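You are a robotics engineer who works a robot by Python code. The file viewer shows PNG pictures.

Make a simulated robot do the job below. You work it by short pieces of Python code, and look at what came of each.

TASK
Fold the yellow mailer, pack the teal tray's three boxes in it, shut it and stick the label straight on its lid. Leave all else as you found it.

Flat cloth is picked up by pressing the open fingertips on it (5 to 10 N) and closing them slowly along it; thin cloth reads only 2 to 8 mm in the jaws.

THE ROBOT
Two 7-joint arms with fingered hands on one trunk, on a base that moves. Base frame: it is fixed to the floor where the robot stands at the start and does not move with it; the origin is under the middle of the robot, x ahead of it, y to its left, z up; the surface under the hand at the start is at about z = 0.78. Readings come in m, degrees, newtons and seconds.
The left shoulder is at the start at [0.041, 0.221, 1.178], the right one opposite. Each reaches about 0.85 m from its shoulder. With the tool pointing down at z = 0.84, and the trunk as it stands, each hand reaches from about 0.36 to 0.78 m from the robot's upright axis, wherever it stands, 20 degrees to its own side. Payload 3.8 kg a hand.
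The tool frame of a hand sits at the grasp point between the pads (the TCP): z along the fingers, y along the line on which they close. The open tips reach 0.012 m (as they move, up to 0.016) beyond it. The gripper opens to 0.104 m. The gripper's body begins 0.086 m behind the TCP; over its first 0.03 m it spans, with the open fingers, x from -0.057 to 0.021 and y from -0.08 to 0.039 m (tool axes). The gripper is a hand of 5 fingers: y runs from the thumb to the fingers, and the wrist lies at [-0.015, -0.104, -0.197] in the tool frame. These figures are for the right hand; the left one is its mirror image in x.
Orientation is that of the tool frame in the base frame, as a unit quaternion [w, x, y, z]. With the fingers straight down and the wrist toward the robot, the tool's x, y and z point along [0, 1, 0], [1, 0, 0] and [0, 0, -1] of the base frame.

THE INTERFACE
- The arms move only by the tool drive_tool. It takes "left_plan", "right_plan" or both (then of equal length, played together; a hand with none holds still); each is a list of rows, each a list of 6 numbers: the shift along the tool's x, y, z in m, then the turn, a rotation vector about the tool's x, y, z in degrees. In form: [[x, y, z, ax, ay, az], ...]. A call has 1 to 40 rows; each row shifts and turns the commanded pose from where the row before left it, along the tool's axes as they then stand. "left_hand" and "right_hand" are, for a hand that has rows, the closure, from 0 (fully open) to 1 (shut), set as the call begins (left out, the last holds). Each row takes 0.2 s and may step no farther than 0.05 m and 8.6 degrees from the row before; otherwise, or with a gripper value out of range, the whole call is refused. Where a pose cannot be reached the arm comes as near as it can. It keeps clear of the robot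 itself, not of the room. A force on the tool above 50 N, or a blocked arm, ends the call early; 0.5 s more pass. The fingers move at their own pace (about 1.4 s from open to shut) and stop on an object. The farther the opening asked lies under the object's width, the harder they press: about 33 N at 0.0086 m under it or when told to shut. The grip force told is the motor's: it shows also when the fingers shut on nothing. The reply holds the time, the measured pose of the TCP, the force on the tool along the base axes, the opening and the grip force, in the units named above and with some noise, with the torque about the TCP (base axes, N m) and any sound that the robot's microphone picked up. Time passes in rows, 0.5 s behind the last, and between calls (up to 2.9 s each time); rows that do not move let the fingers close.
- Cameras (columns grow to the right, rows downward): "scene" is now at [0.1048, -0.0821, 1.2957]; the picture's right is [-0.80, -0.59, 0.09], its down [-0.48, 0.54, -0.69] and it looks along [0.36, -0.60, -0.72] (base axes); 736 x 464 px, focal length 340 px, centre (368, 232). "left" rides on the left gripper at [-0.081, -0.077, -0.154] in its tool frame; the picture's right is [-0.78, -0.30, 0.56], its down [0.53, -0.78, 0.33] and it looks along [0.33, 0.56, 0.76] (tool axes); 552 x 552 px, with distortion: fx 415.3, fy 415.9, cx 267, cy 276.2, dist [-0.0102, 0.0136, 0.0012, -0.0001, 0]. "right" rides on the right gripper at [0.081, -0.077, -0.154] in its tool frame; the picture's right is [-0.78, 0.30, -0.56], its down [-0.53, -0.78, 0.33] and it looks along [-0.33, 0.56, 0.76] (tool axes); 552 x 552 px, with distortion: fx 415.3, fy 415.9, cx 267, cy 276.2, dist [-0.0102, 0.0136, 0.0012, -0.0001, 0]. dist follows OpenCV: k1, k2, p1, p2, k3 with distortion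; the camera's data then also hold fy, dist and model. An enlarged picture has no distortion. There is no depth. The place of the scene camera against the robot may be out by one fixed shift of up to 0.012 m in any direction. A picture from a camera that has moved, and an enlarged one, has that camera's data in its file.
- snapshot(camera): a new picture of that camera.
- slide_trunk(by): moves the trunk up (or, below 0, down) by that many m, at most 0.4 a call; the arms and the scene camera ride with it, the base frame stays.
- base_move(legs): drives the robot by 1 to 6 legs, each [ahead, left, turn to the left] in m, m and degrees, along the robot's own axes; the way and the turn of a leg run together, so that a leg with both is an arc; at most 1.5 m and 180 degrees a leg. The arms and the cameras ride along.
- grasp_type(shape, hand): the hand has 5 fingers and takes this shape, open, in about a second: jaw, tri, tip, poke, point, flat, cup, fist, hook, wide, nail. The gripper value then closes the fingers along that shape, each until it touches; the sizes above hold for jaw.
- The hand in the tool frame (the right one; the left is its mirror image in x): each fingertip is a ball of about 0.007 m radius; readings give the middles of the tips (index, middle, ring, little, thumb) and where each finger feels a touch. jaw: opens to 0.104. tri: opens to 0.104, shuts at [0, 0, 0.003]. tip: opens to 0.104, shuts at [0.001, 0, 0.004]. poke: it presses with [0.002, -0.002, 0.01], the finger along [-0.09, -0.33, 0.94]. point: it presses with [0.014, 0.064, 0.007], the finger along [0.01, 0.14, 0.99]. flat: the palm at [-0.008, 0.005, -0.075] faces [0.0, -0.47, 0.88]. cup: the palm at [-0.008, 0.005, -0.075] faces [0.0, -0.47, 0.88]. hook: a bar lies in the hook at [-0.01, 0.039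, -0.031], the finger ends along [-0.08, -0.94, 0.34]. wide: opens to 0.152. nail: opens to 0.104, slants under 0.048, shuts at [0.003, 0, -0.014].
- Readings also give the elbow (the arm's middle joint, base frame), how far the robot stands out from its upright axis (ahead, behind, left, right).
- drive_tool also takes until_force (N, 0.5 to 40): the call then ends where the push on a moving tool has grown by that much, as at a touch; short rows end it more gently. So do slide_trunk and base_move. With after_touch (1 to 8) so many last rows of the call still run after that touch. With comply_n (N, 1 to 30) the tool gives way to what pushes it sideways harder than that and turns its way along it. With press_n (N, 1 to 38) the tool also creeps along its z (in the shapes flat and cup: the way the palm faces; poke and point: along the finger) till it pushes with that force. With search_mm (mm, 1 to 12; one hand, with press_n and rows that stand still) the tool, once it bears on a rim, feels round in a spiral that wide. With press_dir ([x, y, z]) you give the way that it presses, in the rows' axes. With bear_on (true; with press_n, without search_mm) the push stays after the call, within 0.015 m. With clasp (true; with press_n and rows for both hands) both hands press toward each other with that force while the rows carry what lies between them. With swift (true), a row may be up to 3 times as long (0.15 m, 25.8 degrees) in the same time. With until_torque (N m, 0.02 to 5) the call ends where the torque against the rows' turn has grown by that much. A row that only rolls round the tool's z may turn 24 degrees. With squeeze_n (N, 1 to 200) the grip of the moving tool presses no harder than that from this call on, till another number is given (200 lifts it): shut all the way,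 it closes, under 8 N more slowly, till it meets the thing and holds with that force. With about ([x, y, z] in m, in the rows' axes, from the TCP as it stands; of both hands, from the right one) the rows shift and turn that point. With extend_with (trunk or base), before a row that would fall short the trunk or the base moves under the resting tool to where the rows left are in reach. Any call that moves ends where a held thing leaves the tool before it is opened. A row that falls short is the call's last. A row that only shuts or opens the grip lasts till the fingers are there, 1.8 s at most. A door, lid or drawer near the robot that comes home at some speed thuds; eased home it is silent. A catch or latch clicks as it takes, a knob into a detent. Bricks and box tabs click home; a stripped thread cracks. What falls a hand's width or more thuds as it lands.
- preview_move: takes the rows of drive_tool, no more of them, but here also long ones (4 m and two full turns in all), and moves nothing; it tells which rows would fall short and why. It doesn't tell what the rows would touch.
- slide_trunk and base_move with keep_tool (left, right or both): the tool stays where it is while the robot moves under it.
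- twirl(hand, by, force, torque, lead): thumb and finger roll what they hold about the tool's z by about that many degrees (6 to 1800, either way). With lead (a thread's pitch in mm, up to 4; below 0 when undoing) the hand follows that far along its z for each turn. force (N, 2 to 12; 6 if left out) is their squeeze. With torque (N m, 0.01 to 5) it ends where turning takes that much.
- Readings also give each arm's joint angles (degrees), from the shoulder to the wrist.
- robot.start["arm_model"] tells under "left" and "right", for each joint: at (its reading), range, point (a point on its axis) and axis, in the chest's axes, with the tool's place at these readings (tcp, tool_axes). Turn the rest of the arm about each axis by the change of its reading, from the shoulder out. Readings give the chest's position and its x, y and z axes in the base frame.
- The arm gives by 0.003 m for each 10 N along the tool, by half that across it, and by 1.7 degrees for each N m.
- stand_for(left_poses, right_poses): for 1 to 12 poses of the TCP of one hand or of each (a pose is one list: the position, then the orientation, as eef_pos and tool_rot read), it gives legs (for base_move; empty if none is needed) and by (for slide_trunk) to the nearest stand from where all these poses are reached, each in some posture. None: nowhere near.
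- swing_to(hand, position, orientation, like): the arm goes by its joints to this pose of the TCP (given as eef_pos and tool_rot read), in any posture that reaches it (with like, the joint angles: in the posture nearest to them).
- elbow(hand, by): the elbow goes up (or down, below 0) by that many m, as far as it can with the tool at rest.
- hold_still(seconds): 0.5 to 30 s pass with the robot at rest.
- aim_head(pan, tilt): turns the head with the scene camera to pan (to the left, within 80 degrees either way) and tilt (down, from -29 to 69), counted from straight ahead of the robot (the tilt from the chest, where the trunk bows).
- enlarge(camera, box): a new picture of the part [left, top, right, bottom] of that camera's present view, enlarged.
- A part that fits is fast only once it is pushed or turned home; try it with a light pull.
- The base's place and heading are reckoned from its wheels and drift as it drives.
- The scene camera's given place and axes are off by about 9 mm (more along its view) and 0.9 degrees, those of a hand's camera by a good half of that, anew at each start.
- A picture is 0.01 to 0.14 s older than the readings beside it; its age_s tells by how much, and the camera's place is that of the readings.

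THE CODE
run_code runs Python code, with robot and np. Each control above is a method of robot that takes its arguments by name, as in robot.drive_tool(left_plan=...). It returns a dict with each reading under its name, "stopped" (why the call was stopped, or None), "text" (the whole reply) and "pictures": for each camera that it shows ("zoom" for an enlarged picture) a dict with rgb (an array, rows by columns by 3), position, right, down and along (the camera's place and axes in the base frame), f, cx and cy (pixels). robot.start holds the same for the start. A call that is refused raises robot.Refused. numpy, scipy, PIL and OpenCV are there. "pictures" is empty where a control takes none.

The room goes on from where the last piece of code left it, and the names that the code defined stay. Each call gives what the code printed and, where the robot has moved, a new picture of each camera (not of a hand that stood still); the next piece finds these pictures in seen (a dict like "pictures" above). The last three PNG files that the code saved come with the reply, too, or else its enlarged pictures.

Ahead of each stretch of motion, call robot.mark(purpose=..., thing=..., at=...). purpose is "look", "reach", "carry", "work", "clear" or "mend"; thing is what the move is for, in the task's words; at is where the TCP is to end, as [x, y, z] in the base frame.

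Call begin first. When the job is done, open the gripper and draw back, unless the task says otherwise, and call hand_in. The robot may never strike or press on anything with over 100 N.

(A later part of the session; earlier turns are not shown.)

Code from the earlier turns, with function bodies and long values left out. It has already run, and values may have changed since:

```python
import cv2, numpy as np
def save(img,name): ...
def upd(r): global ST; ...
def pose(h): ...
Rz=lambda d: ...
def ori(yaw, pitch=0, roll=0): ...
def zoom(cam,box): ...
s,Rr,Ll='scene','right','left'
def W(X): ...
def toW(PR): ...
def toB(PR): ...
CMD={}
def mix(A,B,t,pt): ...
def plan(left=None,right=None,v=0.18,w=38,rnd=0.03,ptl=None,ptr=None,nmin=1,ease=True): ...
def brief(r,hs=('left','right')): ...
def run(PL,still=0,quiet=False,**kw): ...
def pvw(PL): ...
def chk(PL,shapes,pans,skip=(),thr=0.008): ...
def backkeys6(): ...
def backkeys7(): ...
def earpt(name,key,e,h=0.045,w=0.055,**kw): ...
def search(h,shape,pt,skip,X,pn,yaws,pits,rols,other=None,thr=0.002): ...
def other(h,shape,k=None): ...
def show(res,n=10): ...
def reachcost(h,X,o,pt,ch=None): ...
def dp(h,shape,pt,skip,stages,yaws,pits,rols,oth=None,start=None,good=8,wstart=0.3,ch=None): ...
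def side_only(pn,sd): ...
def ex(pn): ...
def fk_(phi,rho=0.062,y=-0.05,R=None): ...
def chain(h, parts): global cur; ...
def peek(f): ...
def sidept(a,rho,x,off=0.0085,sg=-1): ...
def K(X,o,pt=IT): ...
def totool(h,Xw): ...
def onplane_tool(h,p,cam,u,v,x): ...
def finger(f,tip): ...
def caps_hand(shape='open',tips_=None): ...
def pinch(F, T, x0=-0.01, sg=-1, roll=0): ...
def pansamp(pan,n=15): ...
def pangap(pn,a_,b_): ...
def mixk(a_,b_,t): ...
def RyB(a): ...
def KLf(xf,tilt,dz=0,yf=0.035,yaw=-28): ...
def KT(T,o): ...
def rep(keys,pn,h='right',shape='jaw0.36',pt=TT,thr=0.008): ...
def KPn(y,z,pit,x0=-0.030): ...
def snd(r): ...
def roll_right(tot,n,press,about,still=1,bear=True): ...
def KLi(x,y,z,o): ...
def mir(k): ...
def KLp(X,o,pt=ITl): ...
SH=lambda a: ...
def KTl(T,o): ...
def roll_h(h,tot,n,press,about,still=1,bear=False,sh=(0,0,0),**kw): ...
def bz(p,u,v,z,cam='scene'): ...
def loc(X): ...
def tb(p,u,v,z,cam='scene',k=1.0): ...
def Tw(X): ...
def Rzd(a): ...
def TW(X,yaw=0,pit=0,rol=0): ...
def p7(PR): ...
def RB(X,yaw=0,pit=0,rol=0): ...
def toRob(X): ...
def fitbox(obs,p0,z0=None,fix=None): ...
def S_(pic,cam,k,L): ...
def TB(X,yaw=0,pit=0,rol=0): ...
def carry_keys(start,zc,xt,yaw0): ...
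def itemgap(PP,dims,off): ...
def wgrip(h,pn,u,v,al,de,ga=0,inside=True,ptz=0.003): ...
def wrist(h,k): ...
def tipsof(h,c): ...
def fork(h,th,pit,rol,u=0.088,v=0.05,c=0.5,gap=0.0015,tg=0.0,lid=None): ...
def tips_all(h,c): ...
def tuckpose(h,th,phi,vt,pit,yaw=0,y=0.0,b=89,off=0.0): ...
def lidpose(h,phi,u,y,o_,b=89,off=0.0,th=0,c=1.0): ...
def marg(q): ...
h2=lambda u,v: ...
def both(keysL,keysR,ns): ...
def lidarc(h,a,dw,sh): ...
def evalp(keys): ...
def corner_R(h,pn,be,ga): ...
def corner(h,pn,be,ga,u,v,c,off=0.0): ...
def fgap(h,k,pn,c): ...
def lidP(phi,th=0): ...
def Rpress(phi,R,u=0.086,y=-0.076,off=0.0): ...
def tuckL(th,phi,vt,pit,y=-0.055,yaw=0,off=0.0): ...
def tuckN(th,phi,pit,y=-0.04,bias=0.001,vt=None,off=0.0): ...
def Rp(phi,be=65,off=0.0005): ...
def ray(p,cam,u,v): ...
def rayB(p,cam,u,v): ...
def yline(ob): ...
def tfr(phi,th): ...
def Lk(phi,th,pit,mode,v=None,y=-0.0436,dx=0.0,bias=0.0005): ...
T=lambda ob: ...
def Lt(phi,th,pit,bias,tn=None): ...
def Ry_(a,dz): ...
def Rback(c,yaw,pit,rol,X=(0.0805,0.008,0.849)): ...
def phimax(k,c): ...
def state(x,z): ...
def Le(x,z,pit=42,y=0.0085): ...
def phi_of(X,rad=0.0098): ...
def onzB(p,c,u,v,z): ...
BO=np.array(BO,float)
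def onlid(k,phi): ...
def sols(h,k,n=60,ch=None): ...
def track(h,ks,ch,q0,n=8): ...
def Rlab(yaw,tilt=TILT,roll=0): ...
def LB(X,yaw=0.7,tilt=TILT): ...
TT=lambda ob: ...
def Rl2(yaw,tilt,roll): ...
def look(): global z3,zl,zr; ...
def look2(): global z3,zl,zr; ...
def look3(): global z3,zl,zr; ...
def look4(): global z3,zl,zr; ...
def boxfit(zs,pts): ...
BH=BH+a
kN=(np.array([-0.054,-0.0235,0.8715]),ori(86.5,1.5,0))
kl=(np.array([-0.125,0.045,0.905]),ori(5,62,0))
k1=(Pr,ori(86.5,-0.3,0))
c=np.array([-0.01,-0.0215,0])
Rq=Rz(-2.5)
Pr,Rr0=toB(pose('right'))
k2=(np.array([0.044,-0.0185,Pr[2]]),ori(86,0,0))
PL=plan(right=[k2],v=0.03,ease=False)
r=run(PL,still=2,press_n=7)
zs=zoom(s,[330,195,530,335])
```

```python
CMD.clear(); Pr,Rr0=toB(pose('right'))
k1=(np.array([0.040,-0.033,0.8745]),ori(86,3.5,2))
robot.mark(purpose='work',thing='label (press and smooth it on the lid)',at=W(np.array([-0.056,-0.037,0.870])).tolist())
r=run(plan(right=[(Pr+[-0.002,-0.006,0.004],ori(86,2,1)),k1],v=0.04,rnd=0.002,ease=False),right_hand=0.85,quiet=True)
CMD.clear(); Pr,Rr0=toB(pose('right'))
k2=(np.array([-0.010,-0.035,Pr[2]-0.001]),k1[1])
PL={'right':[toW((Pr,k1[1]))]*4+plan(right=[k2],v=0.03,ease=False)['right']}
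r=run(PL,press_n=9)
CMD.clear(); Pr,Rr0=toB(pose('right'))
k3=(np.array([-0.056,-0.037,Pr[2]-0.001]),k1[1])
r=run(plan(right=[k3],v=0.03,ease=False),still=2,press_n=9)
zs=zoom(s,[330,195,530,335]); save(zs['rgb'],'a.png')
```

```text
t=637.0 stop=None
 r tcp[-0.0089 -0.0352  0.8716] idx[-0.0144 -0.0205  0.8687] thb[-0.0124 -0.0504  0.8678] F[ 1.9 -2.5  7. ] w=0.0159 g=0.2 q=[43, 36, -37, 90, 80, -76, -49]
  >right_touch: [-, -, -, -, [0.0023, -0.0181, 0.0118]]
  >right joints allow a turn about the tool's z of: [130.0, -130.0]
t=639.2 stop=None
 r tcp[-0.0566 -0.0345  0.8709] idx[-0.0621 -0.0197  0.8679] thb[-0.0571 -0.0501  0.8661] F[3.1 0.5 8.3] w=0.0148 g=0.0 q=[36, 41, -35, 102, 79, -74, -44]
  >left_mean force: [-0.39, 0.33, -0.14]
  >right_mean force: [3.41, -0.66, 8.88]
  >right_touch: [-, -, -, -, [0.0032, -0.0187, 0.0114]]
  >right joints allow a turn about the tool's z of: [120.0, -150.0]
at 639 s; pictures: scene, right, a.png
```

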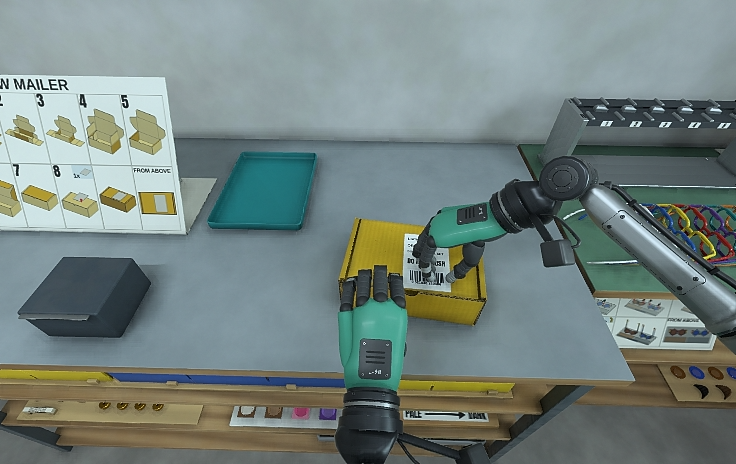

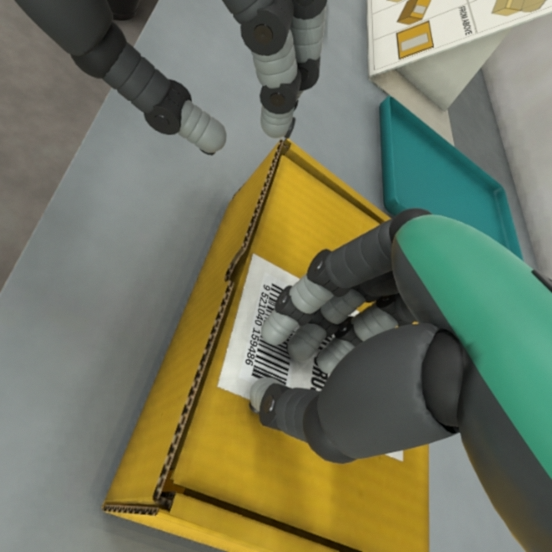

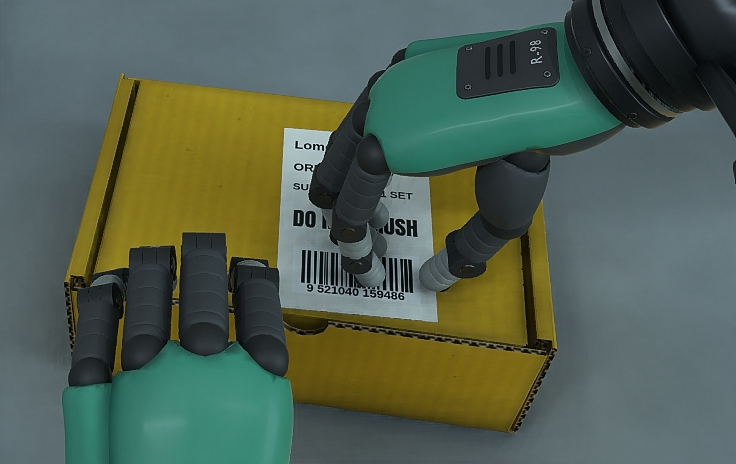

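```python
FL,FR,BL=[onzB(zs,s,u,v,0.859) for u,v in [(65,281),(557,348),(122,75)]]
a=np.degrees(np.arctan2(-(FL[0]-FR[0]),FL[1]-FR[1])); c=(FR+BL)/2; print(c,a)
BO[:2]=W(c)[:2]; BH=BH+a; CMD.clear()
print([onzB(zs,s,u,v,0.8585) for u,v in [(284,128),(278,306),(437,322)]])
Pr,Rr0=toB(pose('right')); print(Pr)
R1=ori(87,-3,1)
k1=(np.array([-0.057,-0.037,Pr[2]+0.003]),R1)
robot.mark(purpose='work',thing='label (press and smooth its middle on the lid)',at=W(np.array([0.036,-0.034,0.872])).tolist())
r=run(plan(right=[(Pr+[-0.002,0.001,0.004],ori(87,0,1)),k1],v=0.04,rnd=0.002,ease=False),quiet=True)
CMD.clear(); Pr,Rr0=toB(pose('right'))
k2=(np.array([0.036,-0.034,Pr[2]]),R1)
PL={'right':[toW((Pr,R1))]*3+plan(right=[k2],v=0.04,ease=False)['right']}
r=run(PL,press_n=6)
zs=zoom(s,[330,195,530,335]); save(zs['rgb'],'a.png')
```

```text
[-0.0106  0.0072  0.859 ] -0.9941870555067964
[array([0.0464, 0.0205, 0.8585]), array([-0.0697,  0.0133,  0.8585]), array([-0.0666, -0.0608,  0.8585])]
[-0.0452 -0.0425  0.8709]
t=643.6 stop=None
 r tcp[ 0.0342 -0.0329  0.8732] idx[ 0.0292 -0.0175  0.8696] thb[ 0.0334 -0.0488  0.8703] F[-3.5 -1.4  8.1] w=0.0157 g=0.1 q=[51, 29, -41, 80, 75, -80, -49]
  >right_touch: [-, [-0.0119, 0.0122, 0.0104], -, -, -]
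  >right joints allow a turn about the tool's z of: [160.0, -70.0]
at 644 s; pictures: scene, right, a.png
```

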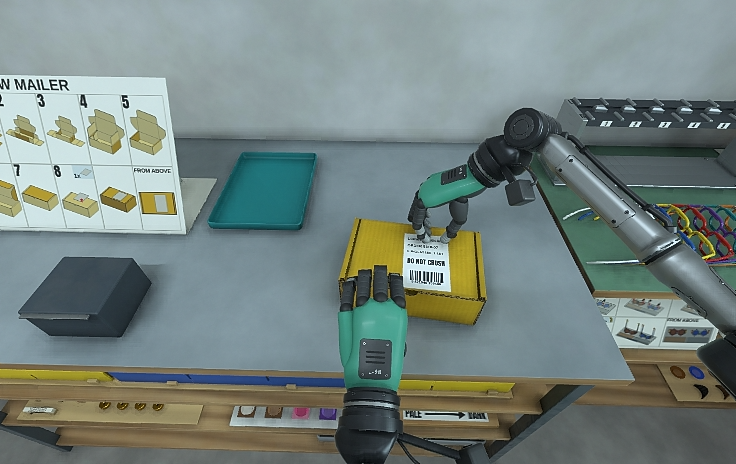

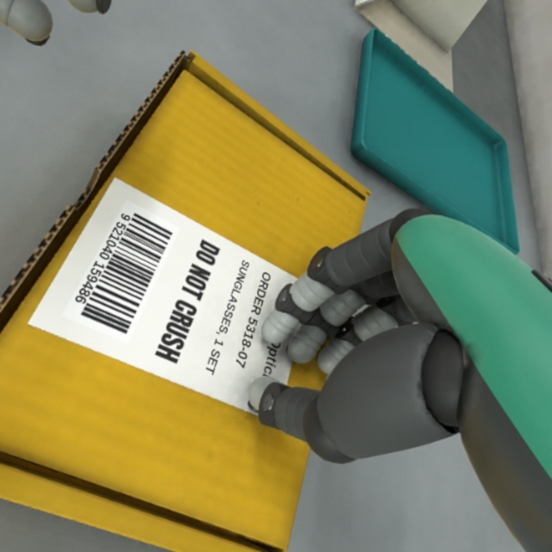

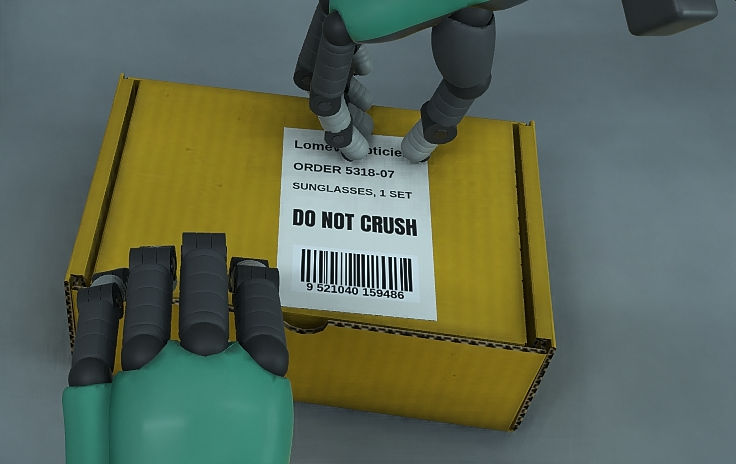

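```python
CMD.clear(); Pr,Rr0=toB(pose('right')); Pl,Rl=toB(pose('left'))
kr=(np.array([-0.03,-0.17,1.0]),ori(62,8,0)); kl=TB((0.075,-0.34,0.96),0,55,0)
robot.mark(purpose='clear',thing='mailer',at=W(kr[0]).tolist())
r=run(plan(right=[(Pr+[0,-0.002,0.018],Rr0)],v=0.09,ease=False),quiet=True)
PL=plan(left=[(Pl+[-0.005,0.05,0.03],Rl),kl],right=[(Pr+[-0.005,-0.03,0.07],ori(80,0,0)),kr],v=0.18,rnd=0.02)
print(pvw(PL)); print(chk(PL,{'right':'jaw0.00','left':'jaw0.00'},lidP(0,90)))
if 'every row' in pvw(PL): r=run(PL,still=2,left_hand=0.0,right_hand=0.0)
```

```text
8 rows: every row is in reach
near: {} gap: (107, 'i3', 'palm', 0)
t=646.9 stop=None
 l tcp[-0.1298  0.2408  0.9597] idx[-0.093   0.2397  1.0058] thb[-0.1624  0.2369  0.9104] F[-0.   1.6 -0.5] w=0.0967 g=0.1 q=[20, 72, -68, 142, -59, -73, 104]
 r tcp[-0.0275 -0.1695  0.995 ] idx[-0.0066 -0.1163  0.9999] thb[-0.056  -0.221   0.9856] F[ 0.  -0.2 -1.1] w=0.0969 g=0.1 q=[21, 63, -7, 117, 88, -69, -25]
  >left_mean force: [-0.12, 0.48, -0.06]
  >right_mean force: [0.17, -0.25, 0.54]
  >left joints allow a turn about the tool's z of: [70.0, -130.0]
  >right joints allow a turn about the tool's z of: [170.0, -160.0]
at 647 s; pictures: scene, right, left
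```

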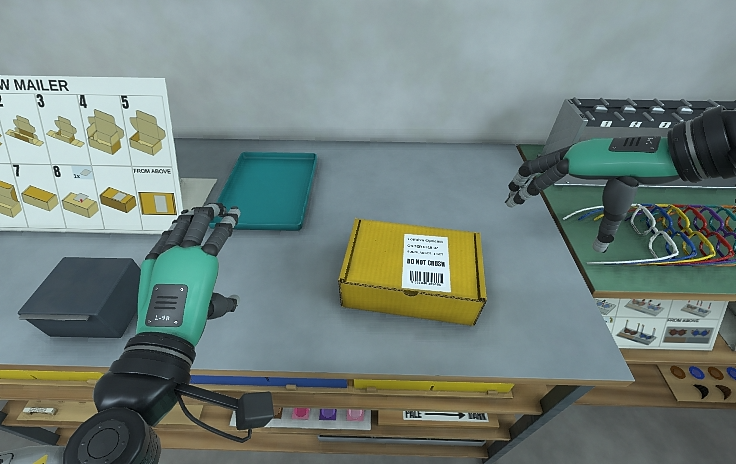

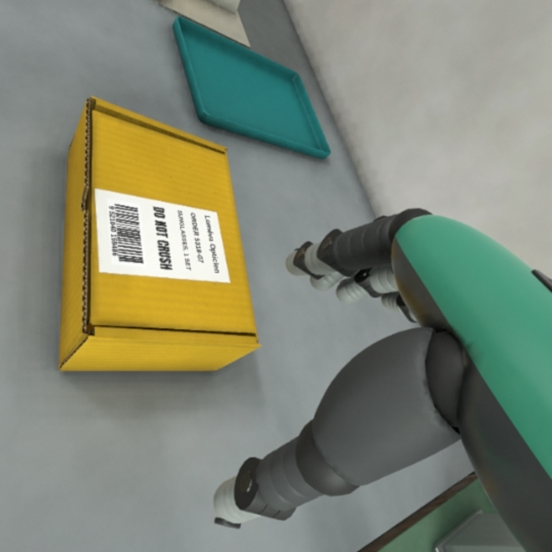

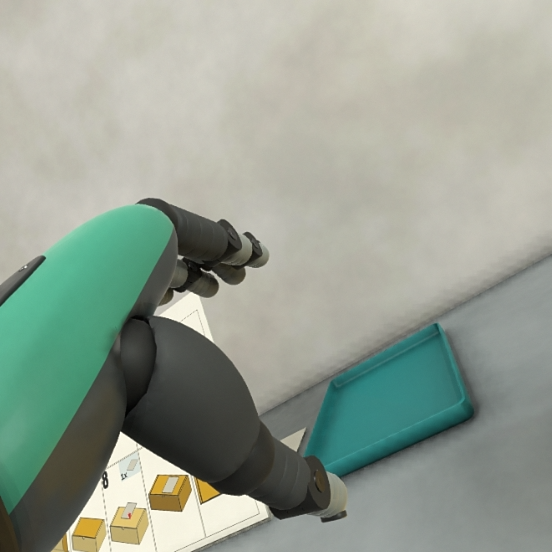

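```python
r=upd(robot.hold_still(seconds=4))
zs=zoom(s,[320,200,520,335]); zr=zoom(Rr,[20,80,320,380]); save(zs['rgb'],'a.png'); save(zr['rgb'],'b.png')
```

```text
at 653 s; pictures: scene, a.png, b.png
```

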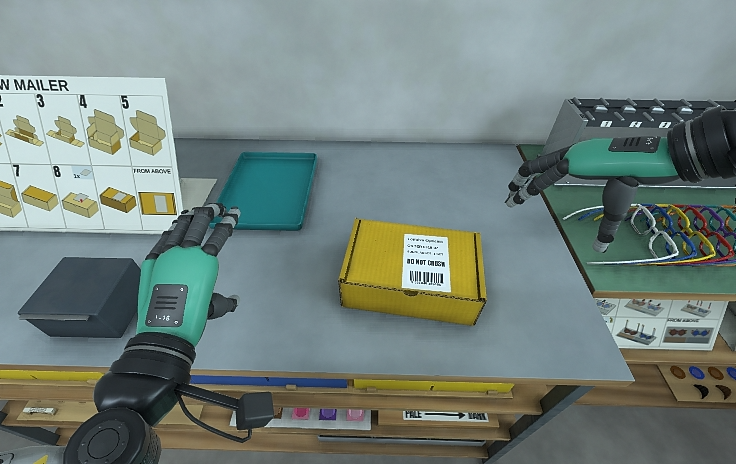

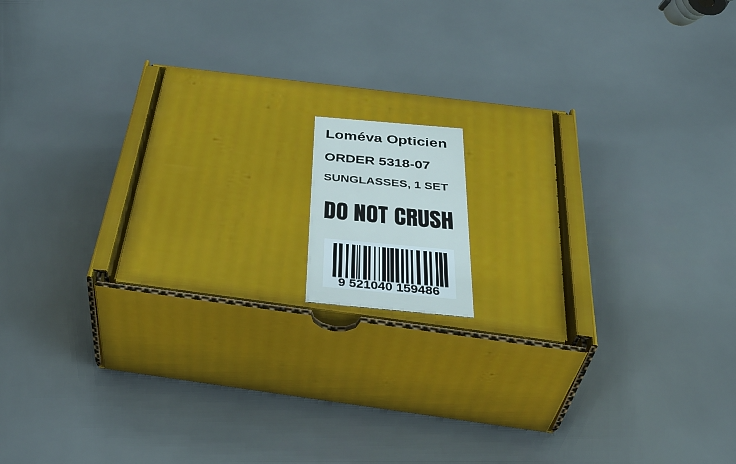

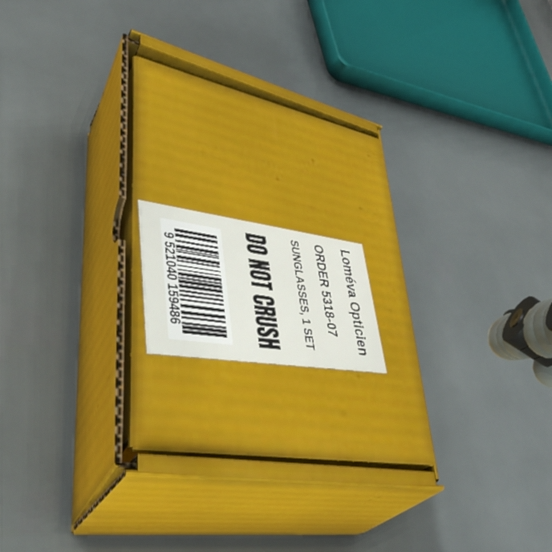

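```python
lab=[T([(zs,s,a,b),(zr,Rr,c,d)])[0] for a,b,c,d in [(315,116,362,244),(462,128,386,373),(473,317,146,353),(305,301,138,199)]]
lid=[T([(zs,s,a,b),(zr,Rr,c,d)])[0] for a,b,c,d in [(167,67,380,138),(552,111,432,466),(567,341,131,451),(114,280,134,56)]]
lab=np.array(lab);lid=np.array(lid); print(lab,lid,sep='\n')
ang=lambda Q:np.degrees(np.arctan2(*(Q[0]+Q[1]-Q[2]-Q[3])[[1,0]]))
ang2=lambda Q:np.degrees(np.arctan2(-(Q[0]+Q[3]-Q[1]-Q[2])[0],(Q[0]+Q[3]-Q[1]-Q[2])[1]))
print(ang(lab)-ang(lid),ang2(lab)-ang2(lid),lab.mean(0)-lid.mean(0))
```

```text
[[ 0.046   0.0203  0.8587]
 [ 0.0498 -0.0559  0.8584]
 [-0.0645 -0.0617  0.8549]
 [-0.0684  0.0146  0.8554]]
[[ 0.0692  0.1031  0.8595]
 [ 0.0698 -0.1028  0.8578]
 [-0.0694 -0.1035  0.8533]
 [-0.0701  0.1037  0.8536]]
2.858075723525321 2.71020685827033 [-0.0092 -0.0208  0.0008]
at 653 s; pictures: none, as the robot has not moved
```

Request:
hand_in()

```text
Handed in.
```

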